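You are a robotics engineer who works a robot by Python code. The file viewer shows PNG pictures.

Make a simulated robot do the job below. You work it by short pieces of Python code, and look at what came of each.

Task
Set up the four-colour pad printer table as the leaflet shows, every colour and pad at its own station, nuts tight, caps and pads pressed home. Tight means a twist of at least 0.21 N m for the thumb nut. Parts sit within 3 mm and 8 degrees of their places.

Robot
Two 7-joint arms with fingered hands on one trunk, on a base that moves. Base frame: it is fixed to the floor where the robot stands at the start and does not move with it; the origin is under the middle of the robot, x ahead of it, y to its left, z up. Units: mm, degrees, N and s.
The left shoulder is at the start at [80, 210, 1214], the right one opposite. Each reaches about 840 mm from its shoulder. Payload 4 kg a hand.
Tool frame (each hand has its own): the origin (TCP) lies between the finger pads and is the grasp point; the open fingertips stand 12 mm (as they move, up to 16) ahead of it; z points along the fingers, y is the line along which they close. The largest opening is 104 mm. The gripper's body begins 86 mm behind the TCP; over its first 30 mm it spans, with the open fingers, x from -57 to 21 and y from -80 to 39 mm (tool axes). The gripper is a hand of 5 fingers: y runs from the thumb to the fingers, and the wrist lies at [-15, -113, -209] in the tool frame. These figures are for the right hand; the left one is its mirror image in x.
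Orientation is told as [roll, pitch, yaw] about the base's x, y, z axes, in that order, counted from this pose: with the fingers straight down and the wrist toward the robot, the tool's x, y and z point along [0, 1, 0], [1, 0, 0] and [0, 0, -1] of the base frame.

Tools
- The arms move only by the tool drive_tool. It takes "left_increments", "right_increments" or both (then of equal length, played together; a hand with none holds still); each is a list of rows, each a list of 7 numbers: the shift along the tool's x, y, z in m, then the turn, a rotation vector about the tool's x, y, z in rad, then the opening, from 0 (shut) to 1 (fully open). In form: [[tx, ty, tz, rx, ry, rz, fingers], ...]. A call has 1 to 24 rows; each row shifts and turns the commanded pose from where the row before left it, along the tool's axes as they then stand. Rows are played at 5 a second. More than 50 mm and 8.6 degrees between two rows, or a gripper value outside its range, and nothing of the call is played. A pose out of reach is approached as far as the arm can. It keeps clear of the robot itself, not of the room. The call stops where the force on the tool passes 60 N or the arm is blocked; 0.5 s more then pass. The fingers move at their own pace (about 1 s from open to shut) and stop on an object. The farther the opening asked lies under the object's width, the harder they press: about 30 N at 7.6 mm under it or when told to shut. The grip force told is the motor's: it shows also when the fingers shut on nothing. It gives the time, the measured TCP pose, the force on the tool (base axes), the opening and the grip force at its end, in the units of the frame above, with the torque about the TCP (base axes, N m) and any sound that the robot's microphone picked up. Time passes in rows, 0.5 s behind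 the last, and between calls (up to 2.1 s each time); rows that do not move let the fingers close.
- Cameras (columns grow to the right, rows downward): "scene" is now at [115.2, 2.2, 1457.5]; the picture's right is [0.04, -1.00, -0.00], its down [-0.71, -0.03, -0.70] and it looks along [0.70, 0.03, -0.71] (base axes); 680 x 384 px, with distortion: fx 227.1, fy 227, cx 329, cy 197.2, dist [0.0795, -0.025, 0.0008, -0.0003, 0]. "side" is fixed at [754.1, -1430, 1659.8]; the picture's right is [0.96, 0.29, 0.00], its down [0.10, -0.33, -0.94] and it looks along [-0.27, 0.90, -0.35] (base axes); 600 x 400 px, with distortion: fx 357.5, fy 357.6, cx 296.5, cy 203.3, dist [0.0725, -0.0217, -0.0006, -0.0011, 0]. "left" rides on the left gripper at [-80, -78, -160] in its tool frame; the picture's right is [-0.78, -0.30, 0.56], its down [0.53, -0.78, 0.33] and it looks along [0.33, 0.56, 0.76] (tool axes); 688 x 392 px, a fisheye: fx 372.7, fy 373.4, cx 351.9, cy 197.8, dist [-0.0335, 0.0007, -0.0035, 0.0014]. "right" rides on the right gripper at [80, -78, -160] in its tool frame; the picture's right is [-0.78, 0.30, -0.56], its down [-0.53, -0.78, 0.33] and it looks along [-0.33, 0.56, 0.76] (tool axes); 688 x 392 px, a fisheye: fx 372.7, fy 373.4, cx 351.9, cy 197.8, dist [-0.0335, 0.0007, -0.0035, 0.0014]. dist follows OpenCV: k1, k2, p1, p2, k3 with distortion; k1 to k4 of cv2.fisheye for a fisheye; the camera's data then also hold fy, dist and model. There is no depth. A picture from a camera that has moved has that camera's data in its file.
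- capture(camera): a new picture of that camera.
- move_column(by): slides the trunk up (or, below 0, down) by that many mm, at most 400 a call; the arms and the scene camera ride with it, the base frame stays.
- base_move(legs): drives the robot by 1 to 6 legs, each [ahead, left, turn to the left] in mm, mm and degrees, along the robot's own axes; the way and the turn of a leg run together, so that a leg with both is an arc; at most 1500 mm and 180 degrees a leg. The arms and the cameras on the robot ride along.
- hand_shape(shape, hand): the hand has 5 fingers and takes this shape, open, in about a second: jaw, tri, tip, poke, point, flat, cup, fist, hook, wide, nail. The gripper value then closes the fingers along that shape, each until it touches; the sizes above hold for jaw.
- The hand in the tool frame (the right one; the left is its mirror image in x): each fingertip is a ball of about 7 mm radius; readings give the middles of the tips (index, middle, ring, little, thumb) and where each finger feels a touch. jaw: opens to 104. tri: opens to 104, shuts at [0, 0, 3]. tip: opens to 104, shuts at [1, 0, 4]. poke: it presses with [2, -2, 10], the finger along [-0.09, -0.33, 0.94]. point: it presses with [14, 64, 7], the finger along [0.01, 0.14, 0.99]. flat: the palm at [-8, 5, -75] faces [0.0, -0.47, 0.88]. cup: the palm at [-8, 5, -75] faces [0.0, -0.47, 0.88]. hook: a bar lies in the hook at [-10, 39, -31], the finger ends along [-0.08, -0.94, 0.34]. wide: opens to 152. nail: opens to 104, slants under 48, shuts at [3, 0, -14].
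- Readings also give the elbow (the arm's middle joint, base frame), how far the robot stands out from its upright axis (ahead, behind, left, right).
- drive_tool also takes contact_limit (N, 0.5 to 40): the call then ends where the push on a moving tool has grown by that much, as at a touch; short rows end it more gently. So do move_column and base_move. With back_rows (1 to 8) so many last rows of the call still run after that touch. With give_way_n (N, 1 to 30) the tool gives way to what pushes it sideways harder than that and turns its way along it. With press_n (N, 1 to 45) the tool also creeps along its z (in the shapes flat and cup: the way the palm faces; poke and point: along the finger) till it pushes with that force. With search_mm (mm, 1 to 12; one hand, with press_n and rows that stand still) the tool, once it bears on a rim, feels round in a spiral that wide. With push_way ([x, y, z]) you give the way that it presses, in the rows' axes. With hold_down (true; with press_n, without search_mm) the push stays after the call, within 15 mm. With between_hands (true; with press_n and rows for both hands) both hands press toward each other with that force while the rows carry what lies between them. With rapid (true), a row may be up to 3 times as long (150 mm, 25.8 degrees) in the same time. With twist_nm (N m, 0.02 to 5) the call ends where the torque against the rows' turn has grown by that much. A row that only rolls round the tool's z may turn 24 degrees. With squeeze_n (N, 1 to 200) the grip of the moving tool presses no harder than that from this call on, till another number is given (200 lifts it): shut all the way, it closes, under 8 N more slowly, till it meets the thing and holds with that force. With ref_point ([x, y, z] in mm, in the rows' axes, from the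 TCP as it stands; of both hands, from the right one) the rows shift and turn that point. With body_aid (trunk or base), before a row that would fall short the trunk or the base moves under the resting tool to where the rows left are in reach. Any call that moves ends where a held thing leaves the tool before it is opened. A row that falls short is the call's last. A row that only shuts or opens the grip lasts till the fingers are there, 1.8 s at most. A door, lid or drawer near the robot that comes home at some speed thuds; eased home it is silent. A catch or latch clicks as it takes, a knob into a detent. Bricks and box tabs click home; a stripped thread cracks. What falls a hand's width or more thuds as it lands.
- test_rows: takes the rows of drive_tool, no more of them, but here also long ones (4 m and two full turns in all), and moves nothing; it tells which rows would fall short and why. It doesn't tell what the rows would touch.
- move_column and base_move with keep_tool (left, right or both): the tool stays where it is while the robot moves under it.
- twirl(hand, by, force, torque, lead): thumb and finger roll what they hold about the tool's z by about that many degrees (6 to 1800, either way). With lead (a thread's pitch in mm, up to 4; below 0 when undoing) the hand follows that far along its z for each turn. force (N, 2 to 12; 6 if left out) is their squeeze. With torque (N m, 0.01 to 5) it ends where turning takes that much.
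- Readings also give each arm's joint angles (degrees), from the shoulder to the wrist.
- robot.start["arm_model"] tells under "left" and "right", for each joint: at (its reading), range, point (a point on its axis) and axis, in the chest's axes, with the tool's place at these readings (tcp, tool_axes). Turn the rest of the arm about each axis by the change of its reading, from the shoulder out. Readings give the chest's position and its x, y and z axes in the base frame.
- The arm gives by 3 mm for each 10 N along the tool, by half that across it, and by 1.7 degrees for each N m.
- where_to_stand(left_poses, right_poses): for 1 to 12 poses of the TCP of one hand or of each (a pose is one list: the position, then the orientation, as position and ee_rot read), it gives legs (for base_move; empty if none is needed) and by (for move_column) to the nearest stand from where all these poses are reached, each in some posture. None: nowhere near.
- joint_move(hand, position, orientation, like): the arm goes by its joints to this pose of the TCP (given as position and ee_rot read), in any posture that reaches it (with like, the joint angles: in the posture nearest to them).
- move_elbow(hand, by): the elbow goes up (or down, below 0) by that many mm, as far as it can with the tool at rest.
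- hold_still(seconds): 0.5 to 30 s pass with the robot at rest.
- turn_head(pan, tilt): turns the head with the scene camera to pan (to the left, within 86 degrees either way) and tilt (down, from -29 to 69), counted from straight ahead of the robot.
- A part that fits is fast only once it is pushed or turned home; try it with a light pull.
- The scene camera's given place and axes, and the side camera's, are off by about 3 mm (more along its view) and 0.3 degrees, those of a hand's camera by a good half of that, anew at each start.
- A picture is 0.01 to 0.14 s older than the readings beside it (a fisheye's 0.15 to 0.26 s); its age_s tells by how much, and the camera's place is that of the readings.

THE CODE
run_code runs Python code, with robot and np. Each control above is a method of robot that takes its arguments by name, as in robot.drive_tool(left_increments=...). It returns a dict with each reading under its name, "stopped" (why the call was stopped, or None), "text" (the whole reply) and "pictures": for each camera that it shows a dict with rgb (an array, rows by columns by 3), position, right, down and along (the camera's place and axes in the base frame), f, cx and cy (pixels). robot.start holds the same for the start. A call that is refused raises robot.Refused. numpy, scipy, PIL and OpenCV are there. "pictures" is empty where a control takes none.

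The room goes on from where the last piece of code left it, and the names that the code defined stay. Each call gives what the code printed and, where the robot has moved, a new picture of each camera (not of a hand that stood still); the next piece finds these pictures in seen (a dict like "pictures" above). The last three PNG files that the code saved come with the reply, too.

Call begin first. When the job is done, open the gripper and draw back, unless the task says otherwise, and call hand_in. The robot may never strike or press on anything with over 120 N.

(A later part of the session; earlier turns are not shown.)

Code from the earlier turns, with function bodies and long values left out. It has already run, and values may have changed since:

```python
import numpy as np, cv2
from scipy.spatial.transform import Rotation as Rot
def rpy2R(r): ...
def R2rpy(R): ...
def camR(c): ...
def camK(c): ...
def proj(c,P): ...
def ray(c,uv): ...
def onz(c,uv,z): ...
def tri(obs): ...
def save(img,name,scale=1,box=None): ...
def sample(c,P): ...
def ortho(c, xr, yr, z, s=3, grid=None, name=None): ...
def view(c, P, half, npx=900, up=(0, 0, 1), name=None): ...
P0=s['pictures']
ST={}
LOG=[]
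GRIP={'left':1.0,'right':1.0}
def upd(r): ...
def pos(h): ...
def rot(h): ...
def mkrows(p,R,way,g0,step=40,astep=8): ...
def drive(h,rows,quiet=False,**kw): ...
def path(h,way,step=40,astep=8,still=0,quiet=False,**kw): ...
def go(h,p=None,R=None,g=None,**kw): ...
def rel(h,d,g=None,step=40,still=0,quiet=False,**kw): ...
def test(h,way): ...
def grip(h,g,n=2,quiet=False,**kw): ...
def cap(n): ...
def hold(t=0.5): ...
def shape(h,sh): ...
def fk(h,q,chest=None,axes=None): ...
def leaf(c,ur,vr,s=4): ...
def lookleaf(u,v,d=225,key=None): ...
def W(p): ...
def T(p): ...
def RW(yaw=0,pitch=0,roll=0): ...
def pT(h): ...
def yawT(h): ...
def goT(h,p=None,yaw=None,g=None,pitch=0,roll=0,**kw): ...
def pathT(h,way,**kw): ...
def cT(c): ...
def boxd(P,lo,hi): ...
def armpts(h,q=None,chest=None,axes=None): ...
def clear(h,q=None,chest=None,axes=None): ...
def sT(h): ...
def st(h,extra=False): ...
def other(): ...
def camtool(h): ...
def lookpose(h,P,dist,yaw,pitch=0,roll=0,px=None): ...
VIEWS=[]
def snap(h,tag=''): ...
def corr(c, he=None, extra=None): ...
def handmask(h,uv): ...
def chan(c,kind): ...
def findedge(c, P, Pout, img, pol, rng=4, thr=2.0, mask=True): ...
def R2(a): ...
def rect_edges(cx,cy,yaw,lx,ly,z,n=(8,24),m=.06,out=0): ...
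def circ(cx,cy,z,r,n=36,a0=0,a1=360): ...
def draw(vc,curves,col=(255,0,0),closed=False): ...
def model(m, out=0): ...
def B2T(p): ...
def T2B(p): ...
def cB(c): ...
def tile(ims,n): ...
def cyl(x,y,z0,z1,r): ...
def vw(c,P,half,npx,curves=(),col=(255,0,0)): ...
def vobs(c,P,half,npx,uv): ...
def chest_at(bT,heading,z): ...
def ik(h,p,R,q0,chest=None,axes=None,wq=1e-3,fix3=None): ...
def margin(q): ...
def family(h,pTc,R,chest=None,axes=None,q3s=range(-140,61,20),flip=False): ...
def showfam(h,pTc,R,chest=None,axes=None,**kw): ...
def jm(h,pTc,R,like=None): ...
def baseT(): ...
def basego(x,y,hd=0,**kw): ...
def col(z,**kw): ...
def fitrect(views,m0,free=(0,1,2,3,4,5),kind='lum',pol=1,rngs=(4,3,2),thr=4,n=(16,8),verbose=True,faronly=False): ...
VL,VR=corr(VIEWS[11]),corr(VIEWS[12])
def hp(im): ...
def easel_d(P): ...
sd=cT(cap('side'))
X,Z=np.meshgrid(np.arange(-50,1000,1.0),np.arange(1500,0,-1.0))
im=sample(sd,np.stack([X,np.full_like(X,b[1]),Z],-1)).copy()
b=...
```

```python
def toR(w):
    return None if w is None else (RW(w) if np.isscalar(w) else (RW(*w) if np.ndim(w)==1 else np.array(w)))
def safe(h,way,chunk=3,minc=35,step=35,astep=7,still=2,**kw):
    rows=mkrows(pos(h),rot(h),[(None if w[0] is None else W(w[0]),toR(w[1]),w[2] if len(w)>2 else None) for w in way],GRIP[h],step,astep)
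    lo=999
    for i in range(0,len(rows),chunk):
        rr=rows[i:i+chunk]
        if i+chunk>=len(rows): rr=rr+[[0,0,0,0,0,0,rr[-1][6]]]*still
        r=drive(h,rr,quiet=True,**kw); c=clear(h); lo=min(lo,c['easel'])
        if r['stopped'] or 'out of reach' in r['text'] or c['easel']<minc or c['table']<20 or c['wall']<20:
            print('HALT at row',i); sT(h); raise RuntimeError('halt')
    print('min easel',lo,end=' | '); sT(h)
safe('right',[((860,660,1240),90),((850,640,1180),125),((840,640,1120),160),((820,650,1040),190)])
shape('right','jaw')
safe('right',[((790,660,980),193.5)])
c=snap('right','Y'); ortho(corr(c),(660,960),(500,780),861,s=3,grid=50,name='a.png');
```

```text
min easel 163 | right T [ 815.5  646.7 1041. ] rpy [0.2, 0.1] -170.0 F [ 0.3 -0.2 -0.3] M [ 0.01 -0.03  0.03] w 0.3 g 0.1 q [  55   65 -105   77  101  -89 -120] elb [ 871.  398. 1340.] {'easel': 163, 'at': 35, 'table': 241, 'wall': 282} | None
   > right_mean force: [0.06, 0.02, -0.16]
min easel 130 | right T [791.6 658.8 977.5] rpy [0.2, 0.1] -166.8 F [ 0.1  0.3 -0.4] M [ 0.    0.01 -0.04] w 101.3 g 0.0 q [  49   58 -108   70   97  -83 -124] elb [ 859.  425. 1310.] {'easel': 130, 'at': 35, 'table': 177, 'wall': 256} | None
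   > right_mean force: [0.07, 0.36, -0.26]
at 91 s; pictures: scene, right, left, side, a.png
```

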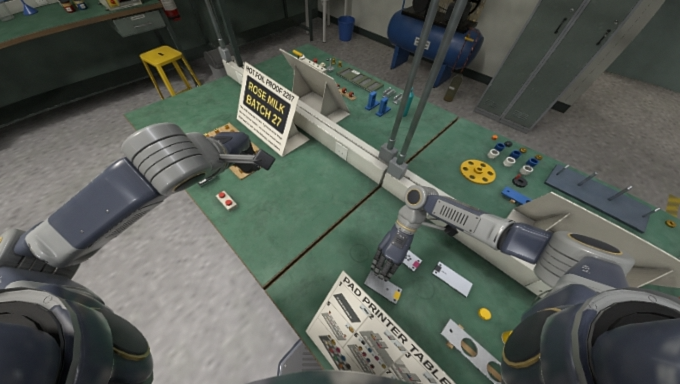

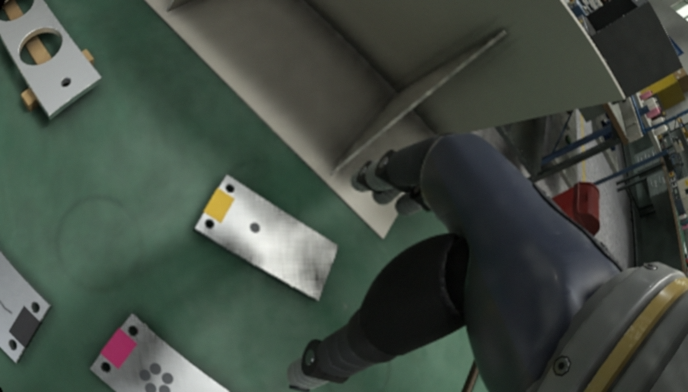

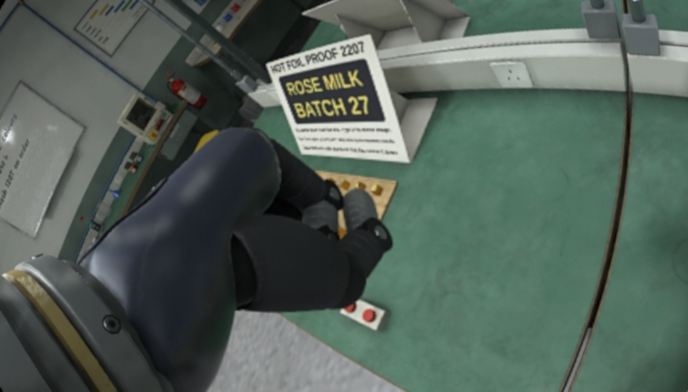

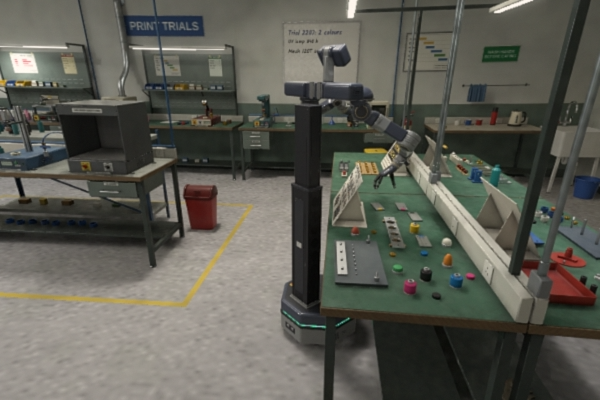

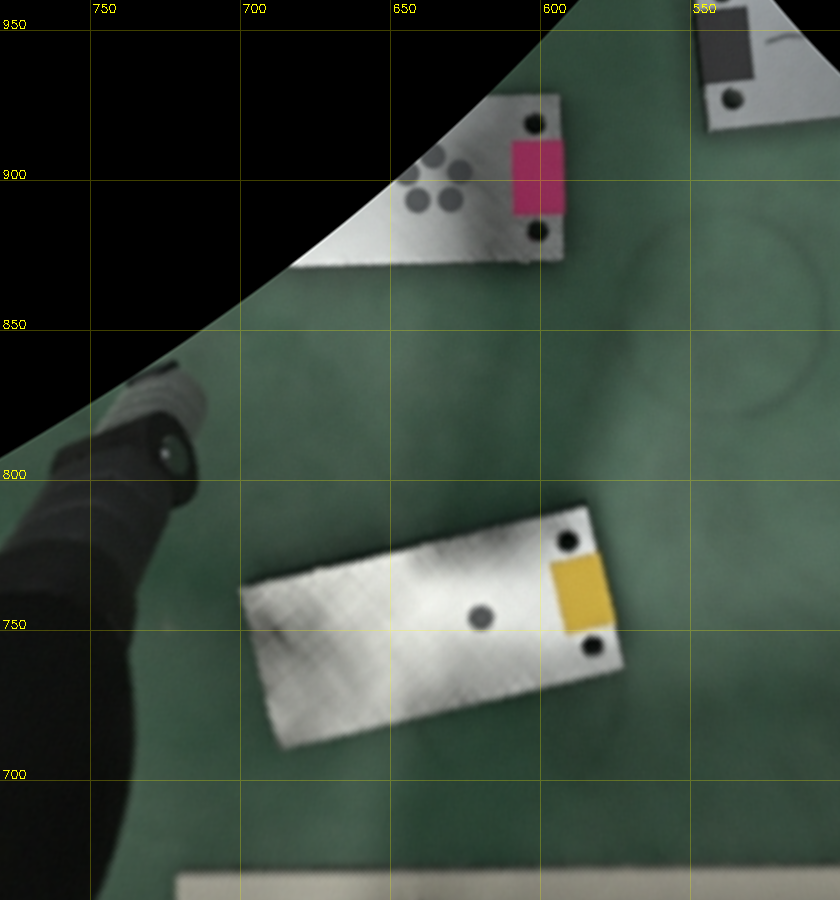

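```python
cY=corr(VIEWS[-1])
mY=fitrect([cY],(751,636,-76.7,118,55,861),free=(0,1,2,3,4))
print(fitrect([cY,VL],(751,636,-76.7,118,55,861)))
def tips(h): print(np.array(ST[h+'_fingertips']).tolist())
# tool x points to the coloured end: tool yaw = plate direction - 90
yawY=mY[2]-90
safe('right',[((mY[0],mY[1],905),yawY,72/104)],still=4); tips('right')
c=snap('right','Y2'); ortho(corr(c),(680,830),(540,720),861,s=5,grid=10,name='a.png');
print(fitrect([corr(c)],mY,free=(0,1,2,3,4)))
```

```text
[750.47 635.85 -76.63 119.12  55.31 861.  ] n 36 med 0.13
[748.33 636.35 -76.65 121.25  56.18 856.43] n 61 med 0.12
[748.33 636.35 -76.65 121.25  56.18 856.43]
min easel 79 | right T [750.3 638.2 906.1] rpy [0.0, -0.1] -166.3 F [-0.2  0.  -0.9] M [0.01 0.02 0.02] w 70.1 g 0.1 q [  50   50 -115   66   92  -75 -128] elb [ 833.  424. 1272.] {'easel': 79, 'at': 35, 'table': 105, 'wall': 242} | None
   > right_mean force: [-0.21, -0.08, -0.11]
[[6.0, 42.7, 4.6], [-10.0, 43.1, 3.3], [-29.0, 44.2, 0.9], [-41.6, 44.5, -13.0], [0.0, -43.6, 3.5]]
numpy/_core/fromnumeric.py:3860: RuntimeWarning: Mean of empty slice.
  return _methods._mean(a, axis=axis, dtype=dtype,
numpy/_core/_methods.py:144: RuntimeWarning: invalid value encountered in scalar divide
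  ret = ret.dtype.type(ret / rcount)
[750.47 635.85 -76.63 119.12  55.31 861.  ] n 0 med nan
[750.47 635.85 -76.63 119.12  55.31 861.  ]
at 93 s; pictures: scene, right, side, a.png
```

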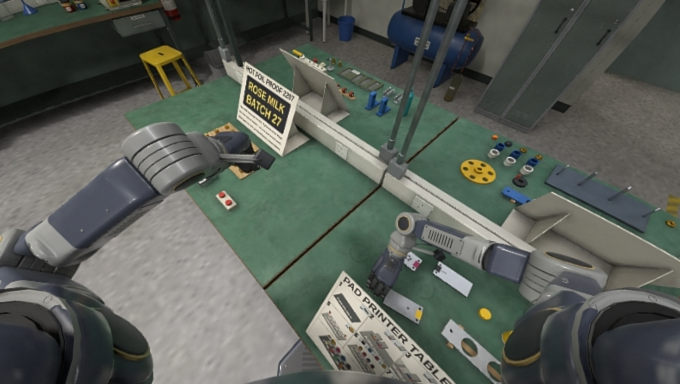

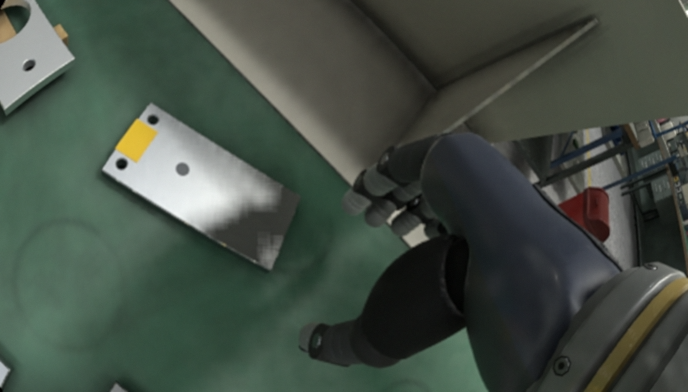

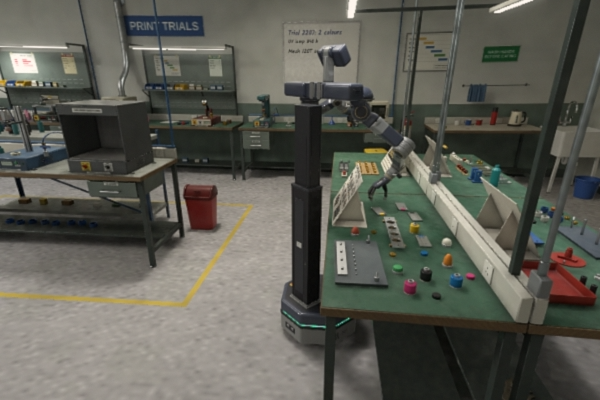

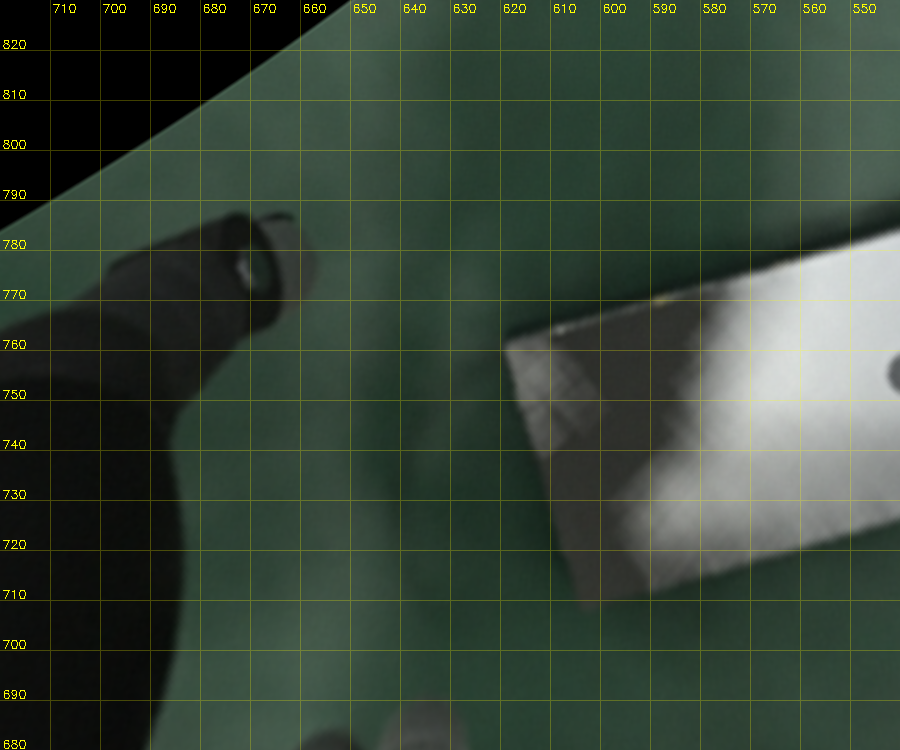

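```python
for t in LOG[-2:]: print(t,'\n')
hold(2)
c=snap('right','Y3')
a=ortho(cY,(660,960),(380,740),859,s=2,grid=50); b=ortho(corr(c),(660,960),(380,740),859,s=2,grid=50)
save(np.hstack([a,b]),'a.png')
save(cap('scene')['rgb'],'b.png',4,(300,200,560,384))
```

```text
time: 91.5
left_position: [400.7, 1086.7, 1299.5]
left_ee_rot: [0.0, -10.3, 55.9]
left_force: [1.1, 0.3, 0.5]
left_mean force: [-0.15, 0.04, 0.05]
left_moment: [0.01, -0.02, -0.03]
left_width: 0.0
left_grip_force: 0.1
left_shape: fist
left_fingertips: [[-5.2, -5.7, -57.9], [8.8, -7.2, -57.8], [24.7, -10.4, -63.2], [36.9, -8.9, -67.4], [-20.0, 18.7, -19.6]]
left_joint angles: [54.7, 67.6, -70.7, 128.3, 39.7, -94.5, 54.8]
left_elbow: [49.7, 1042.9, 1339.3]
right_position: [665.2, 786.3, 977.5]
right_ee_rot: [0.2, 0.1, -156.8]
right_force: [0.0, 0.3, -0.4]
right_mean force: [0.07, 0.36, -0.26]
right_moment: [0.0, 0.01, -0.04]
right_width: 101.3
right_grip_force: 0.0
right_shape: jaw
right_fingertips: [[5.9, 57.4, 3.7], [-10.7, 58.8, 3.9], [-26.6, 59.0, 1.2], [-42.7, 57.2, -18.3], [-0.2, -59.3, 2.0]]
right_joint angles: [49.1, 58.3, -108.5, 70.3, 96.7, -83.3, -124.4]
right_elbow: [772.4, 567.9, 1309.7]
right joints allow a turn about the tool's z of: [120.0, -100.0]
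trunk travel left (down, up): [-836.0, 4.0]
robot x, y, heading: [294.5, 607.7, 55.7]
stands out: [515.0, 270.0, 517.0, 486.0]
chest position: [296.0, 611.0, 1461.1]
chest axes: [[0.5604, 0.8282, -0.0022], [-0.8282, 0.5604, 0.0001], [0.0013, 0.0018, 1.0]]
head pan, tilt: [0.0, 55.1] 

time: 93.3
left_position: [400.7, 1087.0, 1299.3]
left_ee_rot: [0.0, -10.3, 55.9]
left_force: [0.0, -0.1, -0.4]
left_mean force: [0.03, 0.16, -0.02]
left_moment: [0.01, -0.01, -0.03]
left_width: 0.0
left_grip_force: 0.1
left_shape: fist
left_fingertips: [[-5.2, -5.7, -57.9], [8.8, -7.2, -57.8], [24.7, -10.4, -63.2], [36.9, -8.9, -67.4], [-20.0, 18.7, -19.6]]
left_joint angles: [54.6, 67.7, -70.6, 128.3, 39.8, -94.6, 54.8]
left_elbow: [51.6, 1042.5, 1339.4]
right_position: [628.1, 758.8, 906.1]
right_ee_rot: [0.0, -0.1, -156.3]
right_force: [-0.2, 0.0, -0.9]
right_mean force: [-0.21, -0.08, -0.11]
right_moment: [0.01, 0.02, 0.02]
right_width: 70.1
right_grip_force: 0.1
right_shape: jaw
right_fingertips: [[6.0, 42.7, 4.6], [-10.0, 43.1, 3.3], [-29.0, 44.2, 0.9], [-41.6, 44.5, -13.0], [0.0, -43.6, 3.5]]
right_joint angles: [50.2, 49.9, -114.9, 66.0, 91.8, -75.2, -127.6]
right_elbow: [746.6, 562.4, 1272.4]
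right joints allow a turn about the tool's z of: [100.0, -120.0]
trunk travel left (down, up): [-836.0, 4.0]
robot x, y, heading: [294.5, 607.7, 55.7]
stands out: [483.0, 270.0, 518.0, 471.0]
chest position: [294.4, 610.1, 1460.2]
chest axes: [[0.5604, 0.8282, -0.0023], [-0.8282, 0.5604, -0.0001], [0.0012, 0.0019, 1.0]]
head pan, tilt: [0.0, 55.1]
at 95 s; pictures: scene, side, a.png, b.png
```

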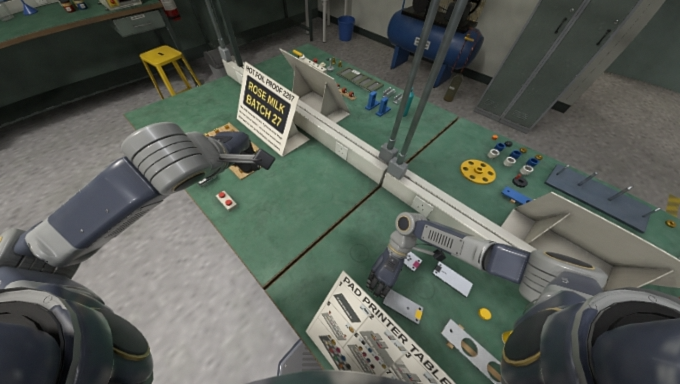

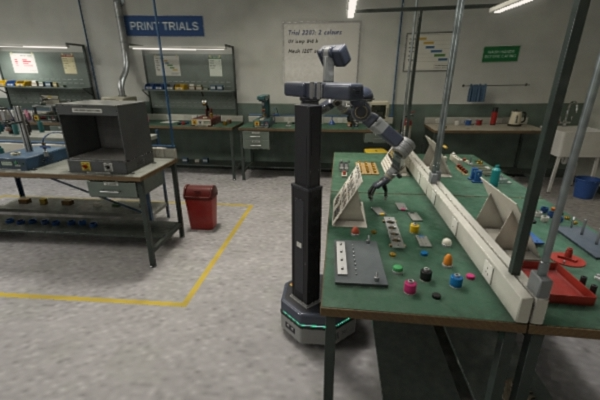

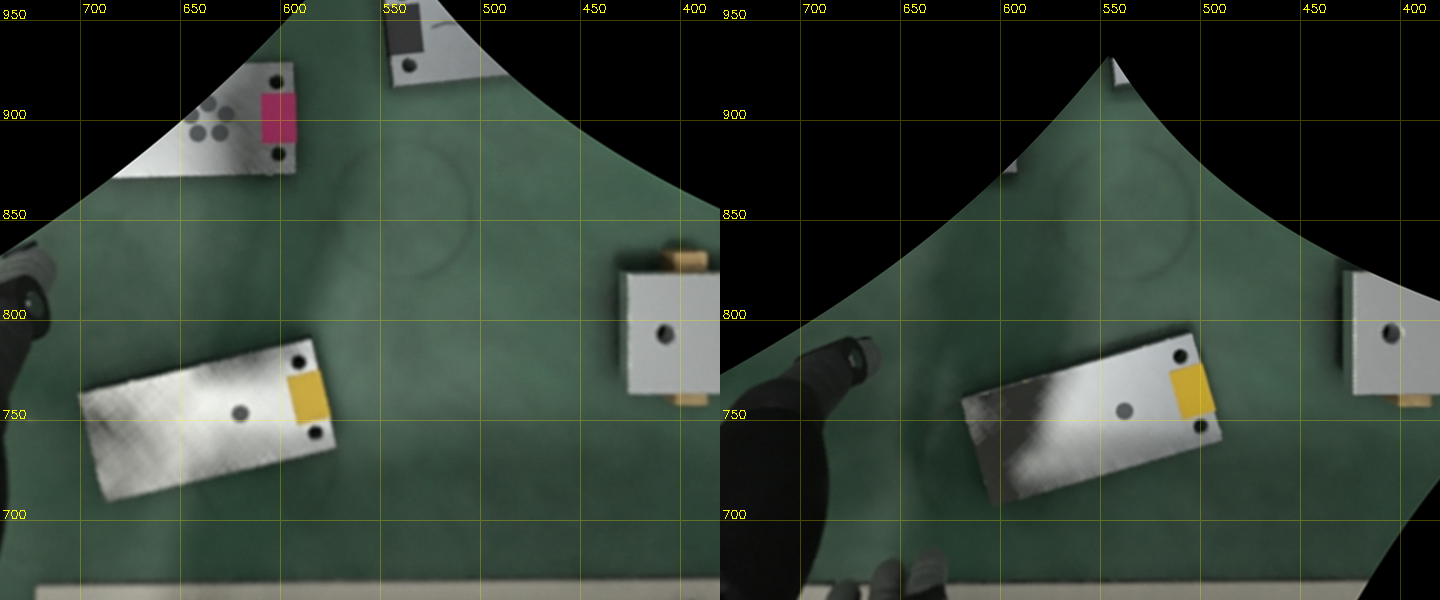

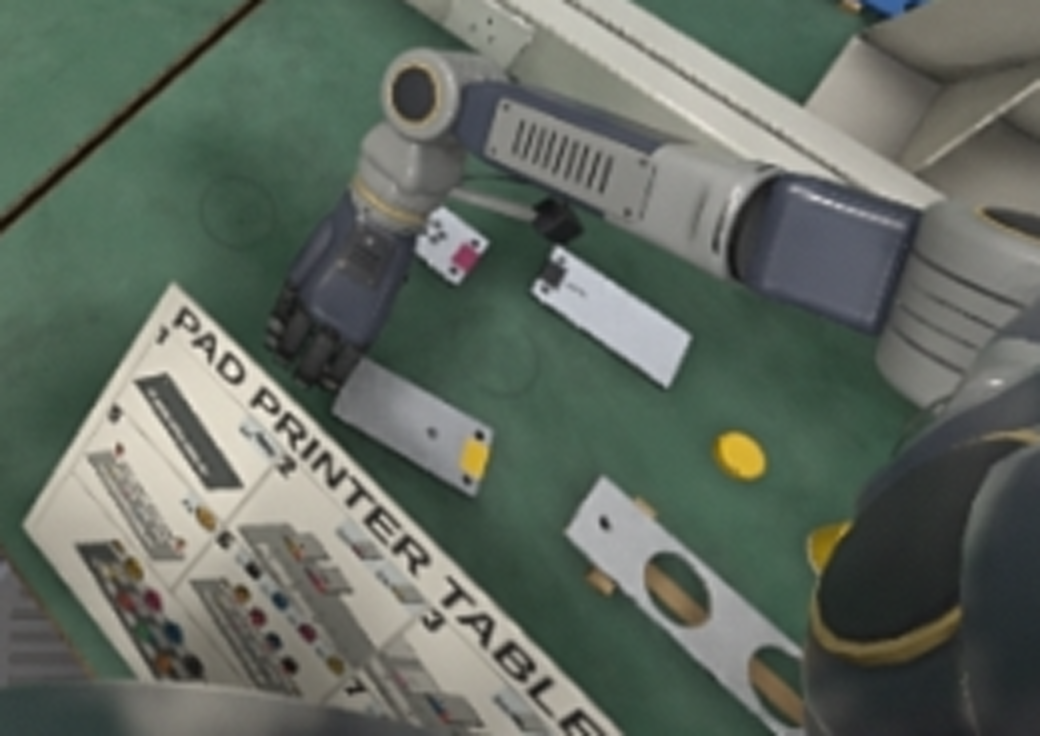

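```python
c=corr(VIEWS[-1])
mY=fitrect([c],(750.5,554,-73.7,120,56,859),free=(0,1,2,3,4),pol=0)
yawY=mY[2]-90
safe('right',[((mY[0]+.5,mY[1]-2,890),yawY,72/104)],still=4); tips('right')
c=snap('right','Y4'); ortho(corr(c),(690,810),(470,640),859,s=6,grid=10,name='a.png');
```

```text
[750.15 553.9  -74.12 120.75  56.06 859.  ] n 47 med 0.29
min easel 77 | right T [748.1 552.6 891.3] rpy [-0.2, -0.1] -164.4 F [-0.3 -0.  -0.1] M [-0.02 -0.03  0.  ] w 71.5 g 0.2 q [  67   51 -127   73   88  -72 -134] elb [ 824.  360. 1283.] {'easel': 77, 'at': 35, 'table': 91, 'wall': 236} | None
   > right_mean force: [-0.01, -0.16, -0.26]
[[6.0, 42.7, 4.6], [-10.0, 43.1, 3.3], [-29.0, 44.2, 0.9], [-41.6, 44.5, -13.0], [0.1, -43.6, 3.0]]
at 97 s; pictures: scene, right, side, a.png
```

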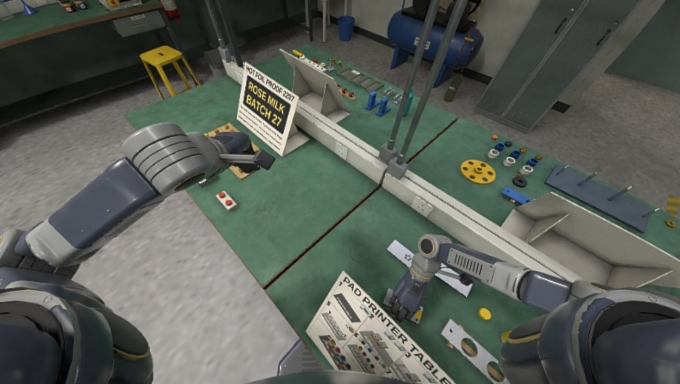

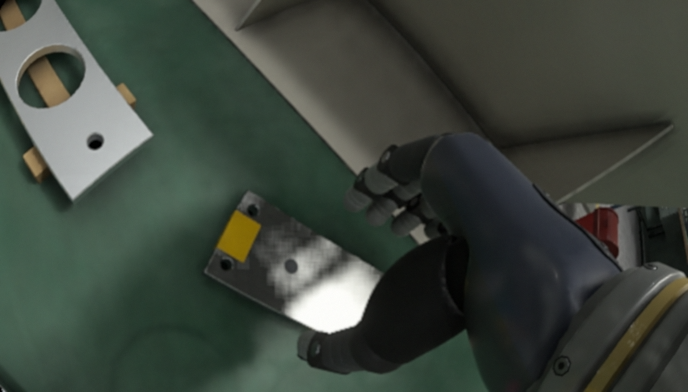

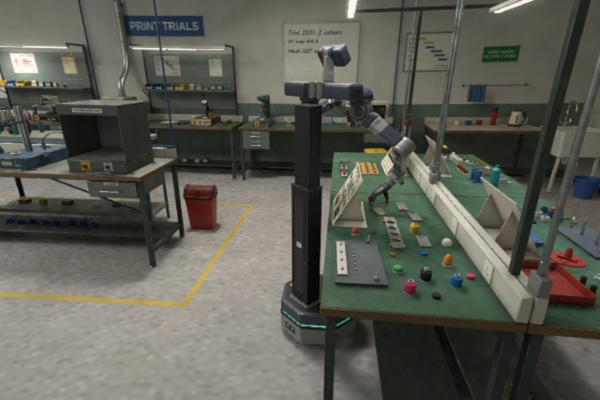

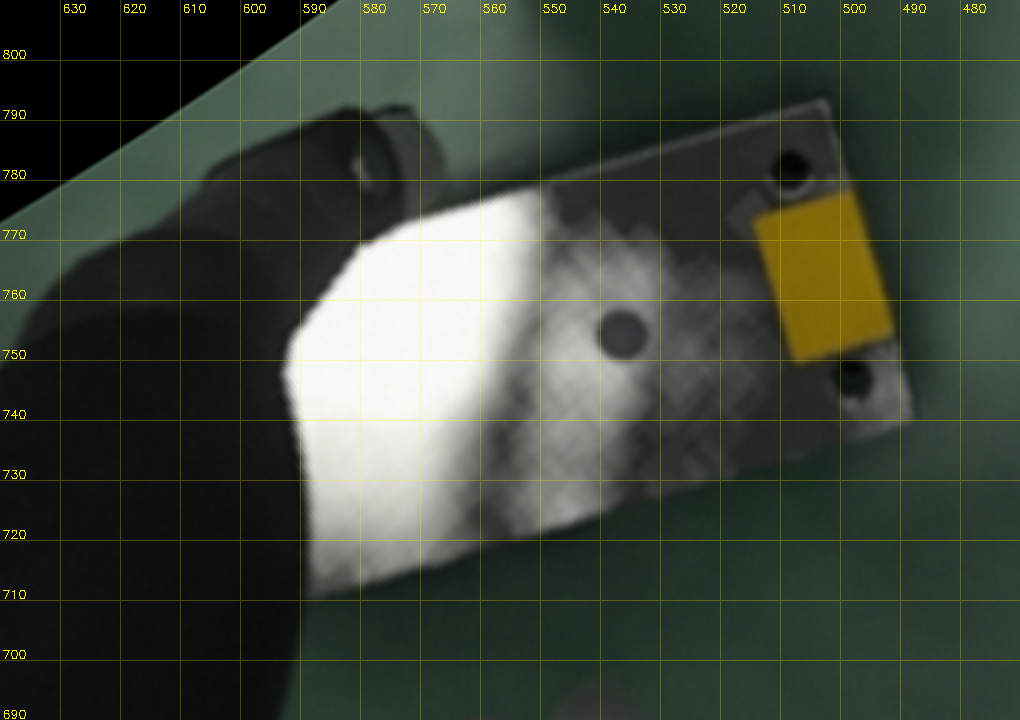

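```python
def relT(h,d,**kw): return rel(h,W(d),**kw)
def tcpcam(c):
    h=c['hand']; R=camR(c)@CT[h].T; return T(c['position']-R@CP[h]),R
CT={};CP={}
for h in('left','right'):
    vs=[v for v in VIEWS if v['hand']==h]
    CP[h]=np.mean([v['R'].T@(v['position']-v['tcp']) for v in vs],0)
    CT[h]=Rot.from_matrix([v['R'].T@camR(v) for v in vs]).mean().as_matrix(); print(h,len(vs),CP[h])
print(tcpcam(VIEWS[-1])[0],T(fk('right',ST['right_joint angles'])[0]))
relT('right',(1.5,0,-15),step=15)
relT('right',(0,0,-18),step=2,contact_limit=2.5)
hold(.6); sT('right'); tips('right')
```

```text
left 6 [ -79.87  -78.07 -159.81]
right 11 [  80.08  -77.75 -161.43]
[748.73 551.55 890.44] [748.   550.9  892.63]
right T [749.2 551.9 874.6] rpy [-0.2, -0.1] -164.4 F [1.5 0.3 0.1] M [ 0.01 -0.    0.03] w 71.5 g 0.1 q [  66   49 -127   69   88  -72 -136] elb [ 815.  365. 1276.] {'easel': 76, 'at': 35, 'table': 75, 'wall': 227} | None
right T [751.2 553.1 861.7] rpy [-0.2, -0.2] -164.4 F [0.6 0.8 2.1] M [0.05 0.08 0.01] w 71.8 g 0.0 q [  64   47 -126   65   88  -71 -138] elb [ 812.  370. 1268.] {'easel': 74, 'at': 35, 'table': 61, 'wall': 220} | stopped in row 9 (right hand): the force on the tool changed by as much as was asked; the commanded pose now lies on the row's line, as far along as the tool got
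   > right_touch: [-, [-7.6, 43.4, 12.4], -, -, -]
   > stopped in row 9 (right hand): the force on the tool changed by as much as was asked; the commanded pose now lies on the row's line, as far along as the tool got
right T [751.4 552.6 862.2] rpy [-0.2, -0.3] -164.4 F [ 0.4 -0.1  4.2] M [-0.03  0.06  0.04] w 71.8 g 0.0 q [  64   47 -126   65   88  -71 -138] elb [ 812.  370. 1268.] {'easel': 75, 'at': 35, 'table': 61, 'wall': 220} | None
   > right_mean force: [0.62, 0.01, 2.25]
   > right_touch: [-, [-7.6, 42.9, 12.5], -, -, -]
[[6.0, 42.7, 4.6], [-10.0, 43.1, 3.3], [-29.0, 44.2, 0.9], [-41.6, 44.5, -13.0], [0.1, -43.6, 3.0]]
at 101 s; pictures: scene, right, side
```

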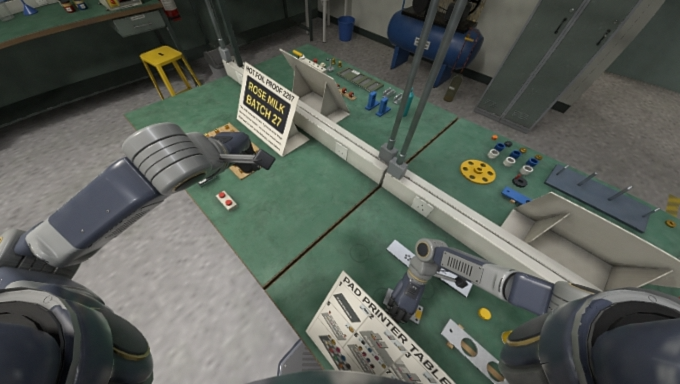

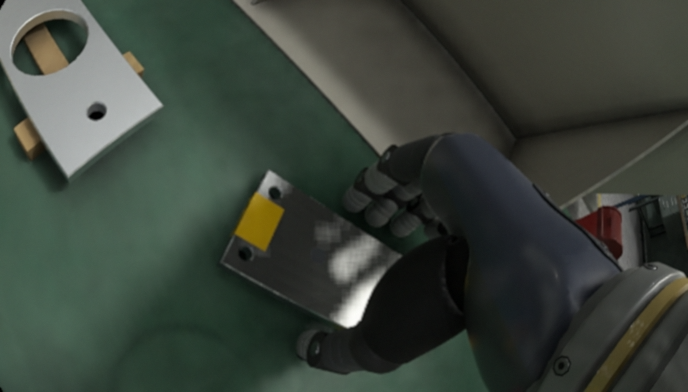

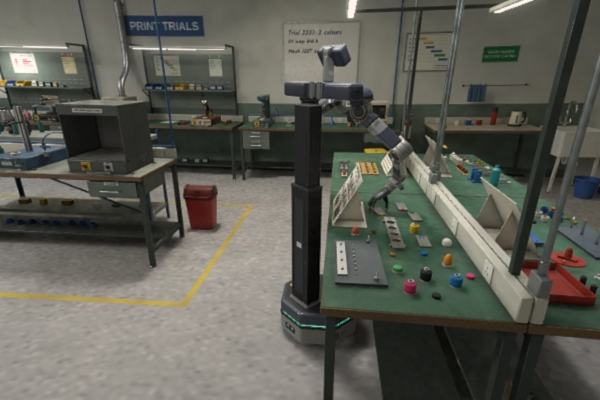

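```python
drive('right',[[0,0,-.0004,0,0,0,72/104],[0,0,0,0,0,0,60/104],[0,0,0,0,0,0,45/104]]+[[0,0,0,0,0,0,45/104]]*3,squeeze_n=20); tips('right')
c0=snap('right','Yg')
relT('right',(0,0,24),step=6,still=5); tips('right')
c1=snap('right','Yl')
save(np.hstack([c0['rgb'][140:392,190:450],c1['rgb'][140:392,190:450]]),'a.png',2.6)
```

```text
right T [750.9 551.1 862.2] rpy [-0.1, -0.1] -164.3 F [-1.2  0.7  1.7] M [ 0.01 -0.02  0.05] w 48.8 g 15.7 q [  64   48 -126   65   88  -71 -138] elb [ 810.  370. 1265.] {'easel': 75, 'at': 35, 'table': 61, 'wall': 220} | None
   > right_mean force: [0.45, 0.49, 1.47]
   > right_touch: [[5.7, 30.7, 4.4], [-11.3, 29.9, 4.4], [-26.8, 30.1, 2.0], -, [1.9, -26.8, 2.9]]
[[5.3, 33.2, 4.9], [-11.4, 34.7, 4.0], [-26.9, 35.3, 0.0], [-42.1, 29.2, -11.9], [0.0, -30.8, 3.1]]
right T [752.3 553.  885. ] rpy [-0.1, -0.1] -164.4 F [-0.5  0.4 -4.8] M [ 0.01 -0.    0.  ] w 49.4 g 16.4 q [  66   50 -126   71   87  -73 -135] elb [ 819.  359. 1279.] {'easel': 79, 'at': 35, 'table': 84, 'wall': 231} | None
   > right_mean force: [0.04, -0.04, -5.24]
   > right_touch: [[6.3, 30.7, 3.8], [-10.7, 30.1, 4.3], [-26.6, 30.3, 4.4], -, [1.3, -26.2, 2.6]]
[[5.3, 33.2, 4.9], [-11.4, 34.7, 4.0], [-26.9, 34.0, 0.3], [-42.1, 29.2, -11.9], [0.8, -30.5, 2.8]]
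at 105 s; pictures: scene, right, side, a.png
```

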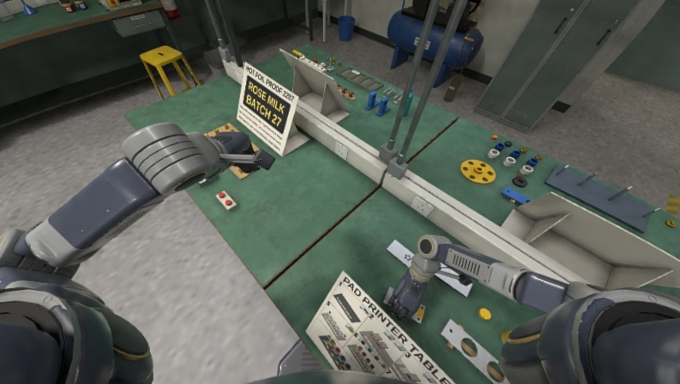

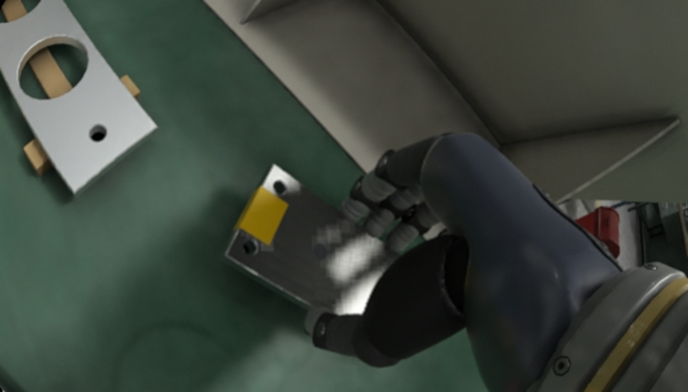

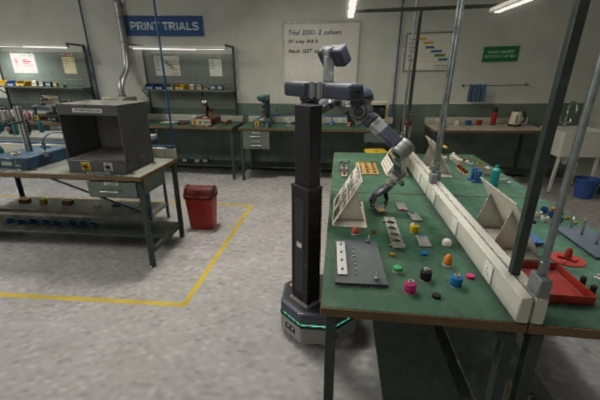

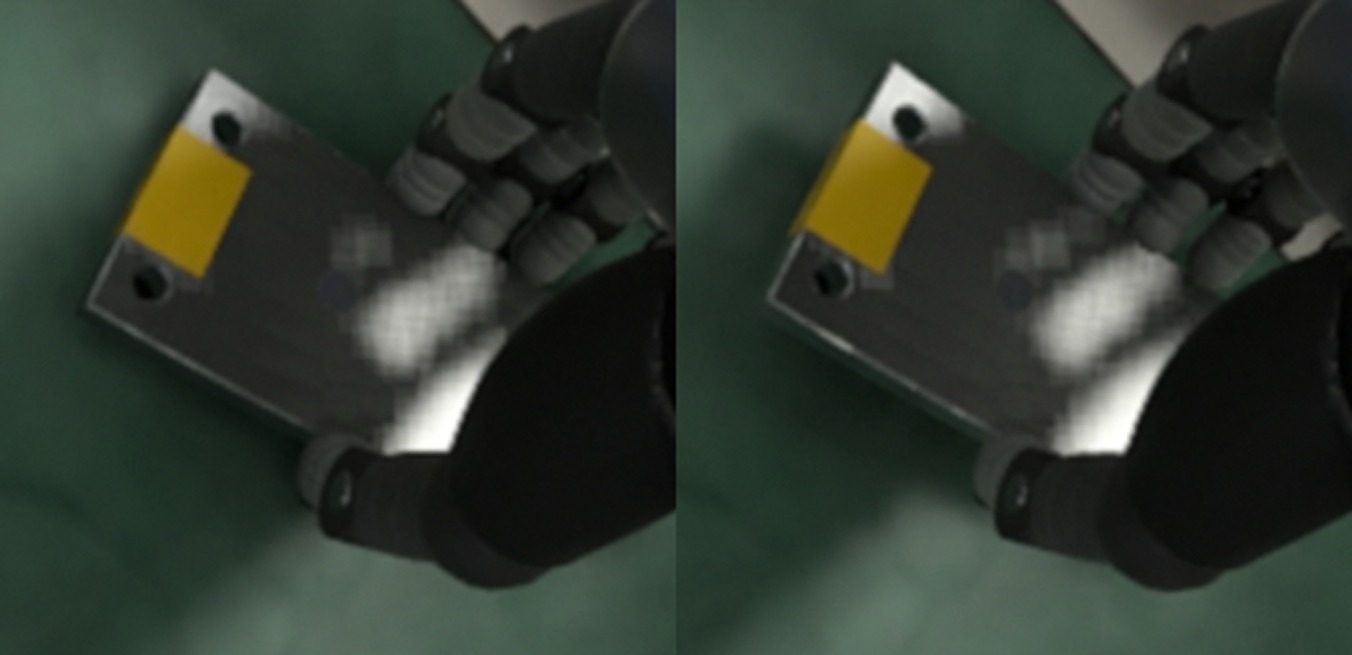

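```python
grip('right',35/104,n=4,squeeze_n=30); tips('right')
c2=snap('right','Yl2'); hold(4); c3=snap('right','Yl3')
safe('right',[((770,556,930),None)],step=20)
c4=snap('right','Yl4')
save(np.hstack([c['rgb'][150:370,210:420] for c in (c1,c2,c3,c4)]),'a.png',1.7)
def shift(a,b,box):
    x0,y0,x1,y1=box; A=chan(a,'yel')[y0:y1,x0:x1]; B=chan(b,'yel')[y0:y1,x0:x1]
    f=lambda I:(lambda M:(np.array([(M*np.arange(M.shape[1])).sum(),(M*np.arange(M.shape[0])[:,None]).sum()])/M.sum(),M.sum()))((I>I.max()*.5).astype(float))
    return f(A),f(B)
for c in (c1,c2,c3,c4): print(shift(c0,c,(220,170,310,270)))
```

```text
right T [752.4 553.1 884.9] rpy [-0.1, -0.1] -164.4 F [ 0.2  0.8 -5. ] M [-0.01 -0.01 -0.01] w 44.3 g 30.2 q [  66   50 -126   71   87  -73 -135] elb [ 819.  359. 1279.] {'easel': 79, 'at': 35, 'table': 84, 'wall': 231} | None
   > right_mean force: [-0.07, 0.03, -5.32]
   > right_touch: [[6.7, 29.4, 4.2], [-10.4, 29.2, 5.4], [-28.3, 30.0, 7.4], -, [0.3, -26.2, 3.2]]
[[6.9, 33.9, 3.9], [-9.9, 34.8, 3.5], [-27.4, 30.7, -0.1], [-42.7, 29.2, -11.1], [1.3, -30.1, 3.4]]
min easel 103 | right T [771.2 555.5 931.3] rpy [-0.1, -0.1] -164.4 F [-0.1 -0.1 -4.8] M [-0.   -0.02  0.01] w 43.9 g 30.3 q [  68   56 -124   78   90  -77 -133] elb [ 832.  351. 1301.] {'easel': 103, 'at': 35, 'table': 131, 'wall': 242} | None
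   > right_mean force: [0.7, 0.28, -4.94]
   > right_touch: [[6.1, 29.8, 3.7], [-10.7, 29.9, 3.9], [-29.8, 31.3, 7.9], -, [-0.5, -26.0, 3.0]]
((array([41.29, 47.05]), np.float64(1578.0)), (array([42.87, 45.11]), np.float64(1622.0)))
((array([41.29, 47.05]), np.float64(1578.0)), (array([43.72, 42.96]), np.float64(1662.0)))
((array([41.29, 47.05]), np.float64(1578.0)), (array([45.47, 41.36]), np.float64(1677.0)))
((array([41.29, 47.05]), np.float64(1578.0)), (array([45.71, 41.8 ]), np.float64(1662.0)))
at 111 s; pictures: scene, right, side, a.png
```

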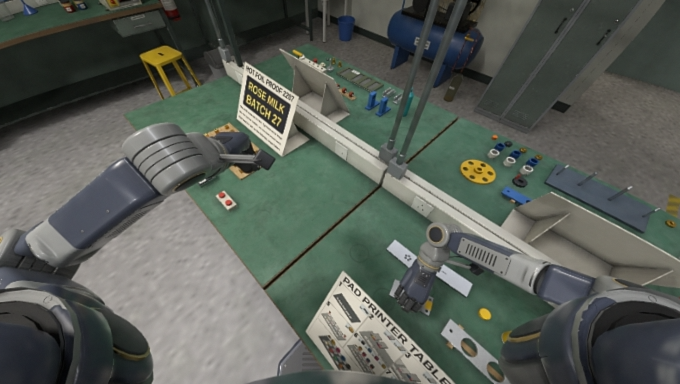

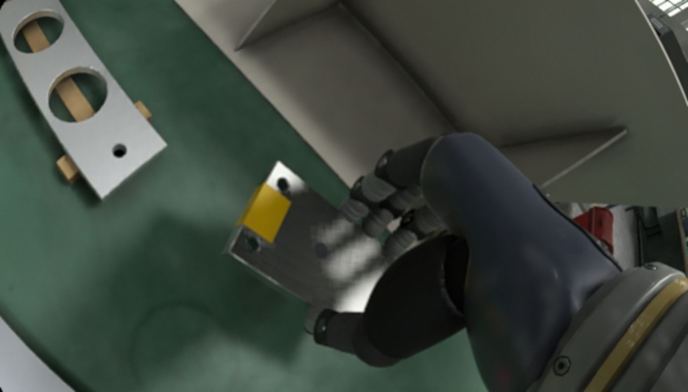

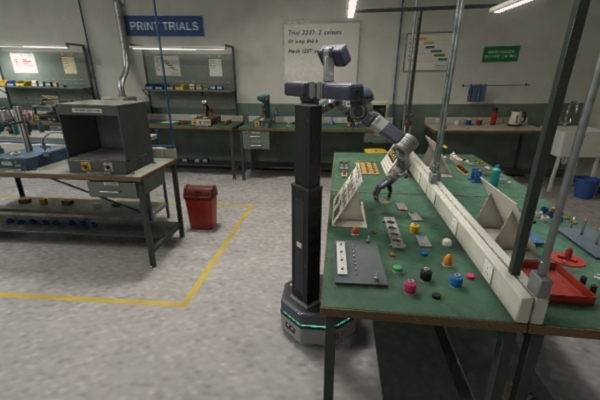

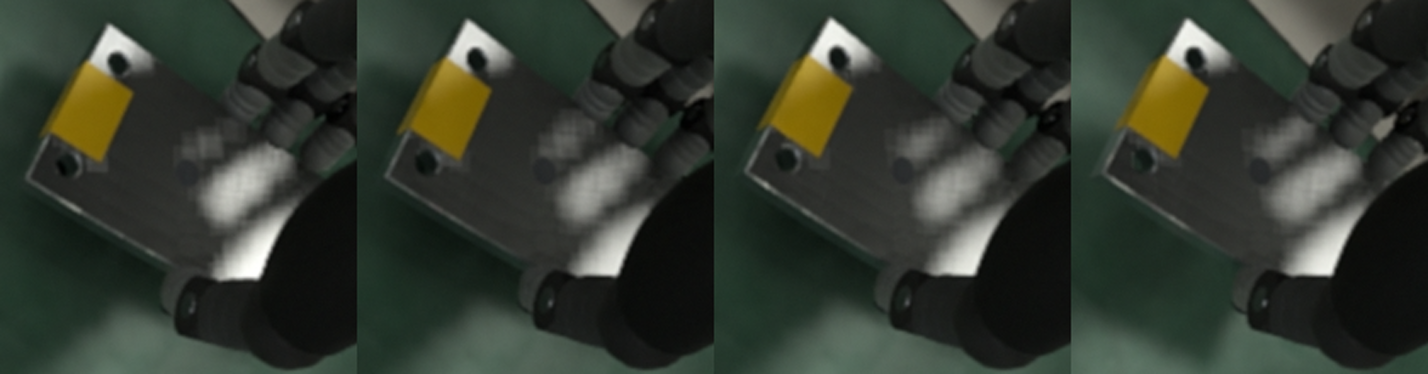

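```python
safe('right',[((800,545,885),190)],step=20)
relT('right',(0,0,-24),step=2,contact_limit=4)
relT('right',(0,0,-4),step=1,contact_limit=3)
hold(.5); sT('right')
grip('right',72/104,n=4); tips('right')
relT('right',(0,0,35),step=12)
shape('right','tri'); tips('right')
grip('right',72/104,n=5); tips('right')
c=snap('right','Y5'); ortho(corr(c),(740,860),(460,630),860,s=6,grid=10,name='a.png');
```

```text
min easel 125 | right T [799.3 544.4 882.6] rpy [0.1, 0.2] -169.7 F [ 0.5 -0.2 -5.4] M [-0.01 -0.01 -0.03] w 43.9 g 29.7 q [  66   51 -122   63   91  -75 -140] elb [ 821.  358. 1280.] {'easel': 125, 'at': 35, 'table': 83, 'wall': 188} | None
   > right_mean force: [0.05, -0.16, -5.37]
   > right_touch: [[6.0, 29.9, 4.7], [-11.1, 30.2, 4.7], [-30.7, 30.1, 8.2], -, [-0.1, -25.4, 3.3]]
right T [799.4 546.1 869. ] rpy [-0.3, -0.1] -169.5 F [ 0.5  0.8 -4. ] M [ 0.07  0.06 -0.02] w 43.8 g 29.9 q [  65   49 -121   59   91  -75 -143] elb [ 817.  367. 1270.] {'easel': 124, 'at': 35, 'table': 69, 'wall': 179} | stopped in row 10 (right hand): the force on the tool changed by as much as was asked; the commanded pose now lies on the row's line, as far along as the tool got
   > right_touch: [[6.9, 29.9, 3.5], [-10.7, 29.7, 4.8], [-28.7, 30.4, 7.1], -, [1.2, -26.3, 2.1]]
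   > stopped in row 10 (right hand): the force on the tool changed by as much as was asked; the commanded pose now lies on the row's line, as far along as the tool got
right T [799.2 545.7 870.1] rpy [-0.5, -0.4] -169.6 F [1.9 0.5 2.1] M [ 0.03  0.2  -0.03] w 40.6 g 29.9 q [  65   49 -120   58   91  -75 -143] elb [ 816.  363. 1277.] {'easel': 124, 'at': 35, 'table': 68, 'wall': 178} | stopped in row 4 (right hand): the force on the tool changed by as much as was asked; the commanded pose now lies on the row's line, as far along as the tool got
   > right_touch: [[8.2, 32.8, 12.2], [-13.4, 32.8, 10.2], -, -, [0.6, -22.0, 3.7]]
   > stopped in row 4 (right hand): the force on the tool changed by as much as was asked; the commanded pose now lies on the row's line, as far along as the tool got
right T [798.9 546.1 870.1] rpy [-0.5, -0.4] -169.6 F [2.5 0.8 2.3] M [ 0.04  0.18 -0.02] w 41.3 g 24.5 q [  65   49 -120   58   91  -75 -143] elb [ 816.  363. 1277.] {'easel': 124, 'at': 35, 'table': 69, 'wall': 178} | None
   > right_mean force: [2.19, 0.19, 2.6]
   > right_touch: [[9.1, 33.3, 12.1], [-13.3, 33.0, 11.2], -, -, [1.4, -21.7, 3.6]]
right T [799.  545.6 870.3] rpy [-0.5, -0.4] -169.6 F [-0.1  0.6 -0.6] M [-0.02  0.   -0.02] w 71.7 g 0.1 q [  65   49 -120   58   91  -75 -143] elb [ 816.  363. 1277.] {'easel': 124, 'at': 35, 'table': 69, 'wall': 179} | None
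   > right_mean force: [0.0, 0.17, -0.55]
[[6.4, 44.1, 3.8], [-10.7, 43.4, 3.6], [-27.4, 43.2, 1.1], [-42.8, 43.0, -13.1], [0.8, -44.2, 3.3]]
right T [795.7 546.  902.5] rpy [-0.4, 0.0] -169.5 F [-1.5  0.4 -0.6] M [ 0.02  0.02 -0.01] w 71.7 g 0.1 q [  69   53 -121   68   90  -77 -138] elb [ 821.  347. 1288.] {'easel': 126, 'at': 35, 'table': 104, 'wall': 203} | None
[[8.2, 55.1, 3.8], [-8.9, 58.1, 3.5], [-25.3, -7.2, -52.3], [-36.4, -9.3, -56.9], [0.0, -59.2, 2.2]]
right T [795.8 545.8 902.2] rpy [-0.4, 0.0] -169.5 F [0.6 0.1 0.3] M [-0.02 -0.03  0.01] w 70.2 g 0.1 q [  69   53 -121   68   90  -77 -138] elb [ 820.  347. 1288.] {'easel': 125, 'at': 35, 'table': 103, 'wall': 203} | None
   > right_mean force: [0.2, 0.18, -0.06]
[[9.0, 43.3, 3.4], [-9.8, 43.2, 3.7], [-25.4, -6.6, -55.3], [-36.2, -7.7, -62.7], [-0.2, -43.0, 3.3]]
at 123 s; pictures: scene, right, side, a.png
```

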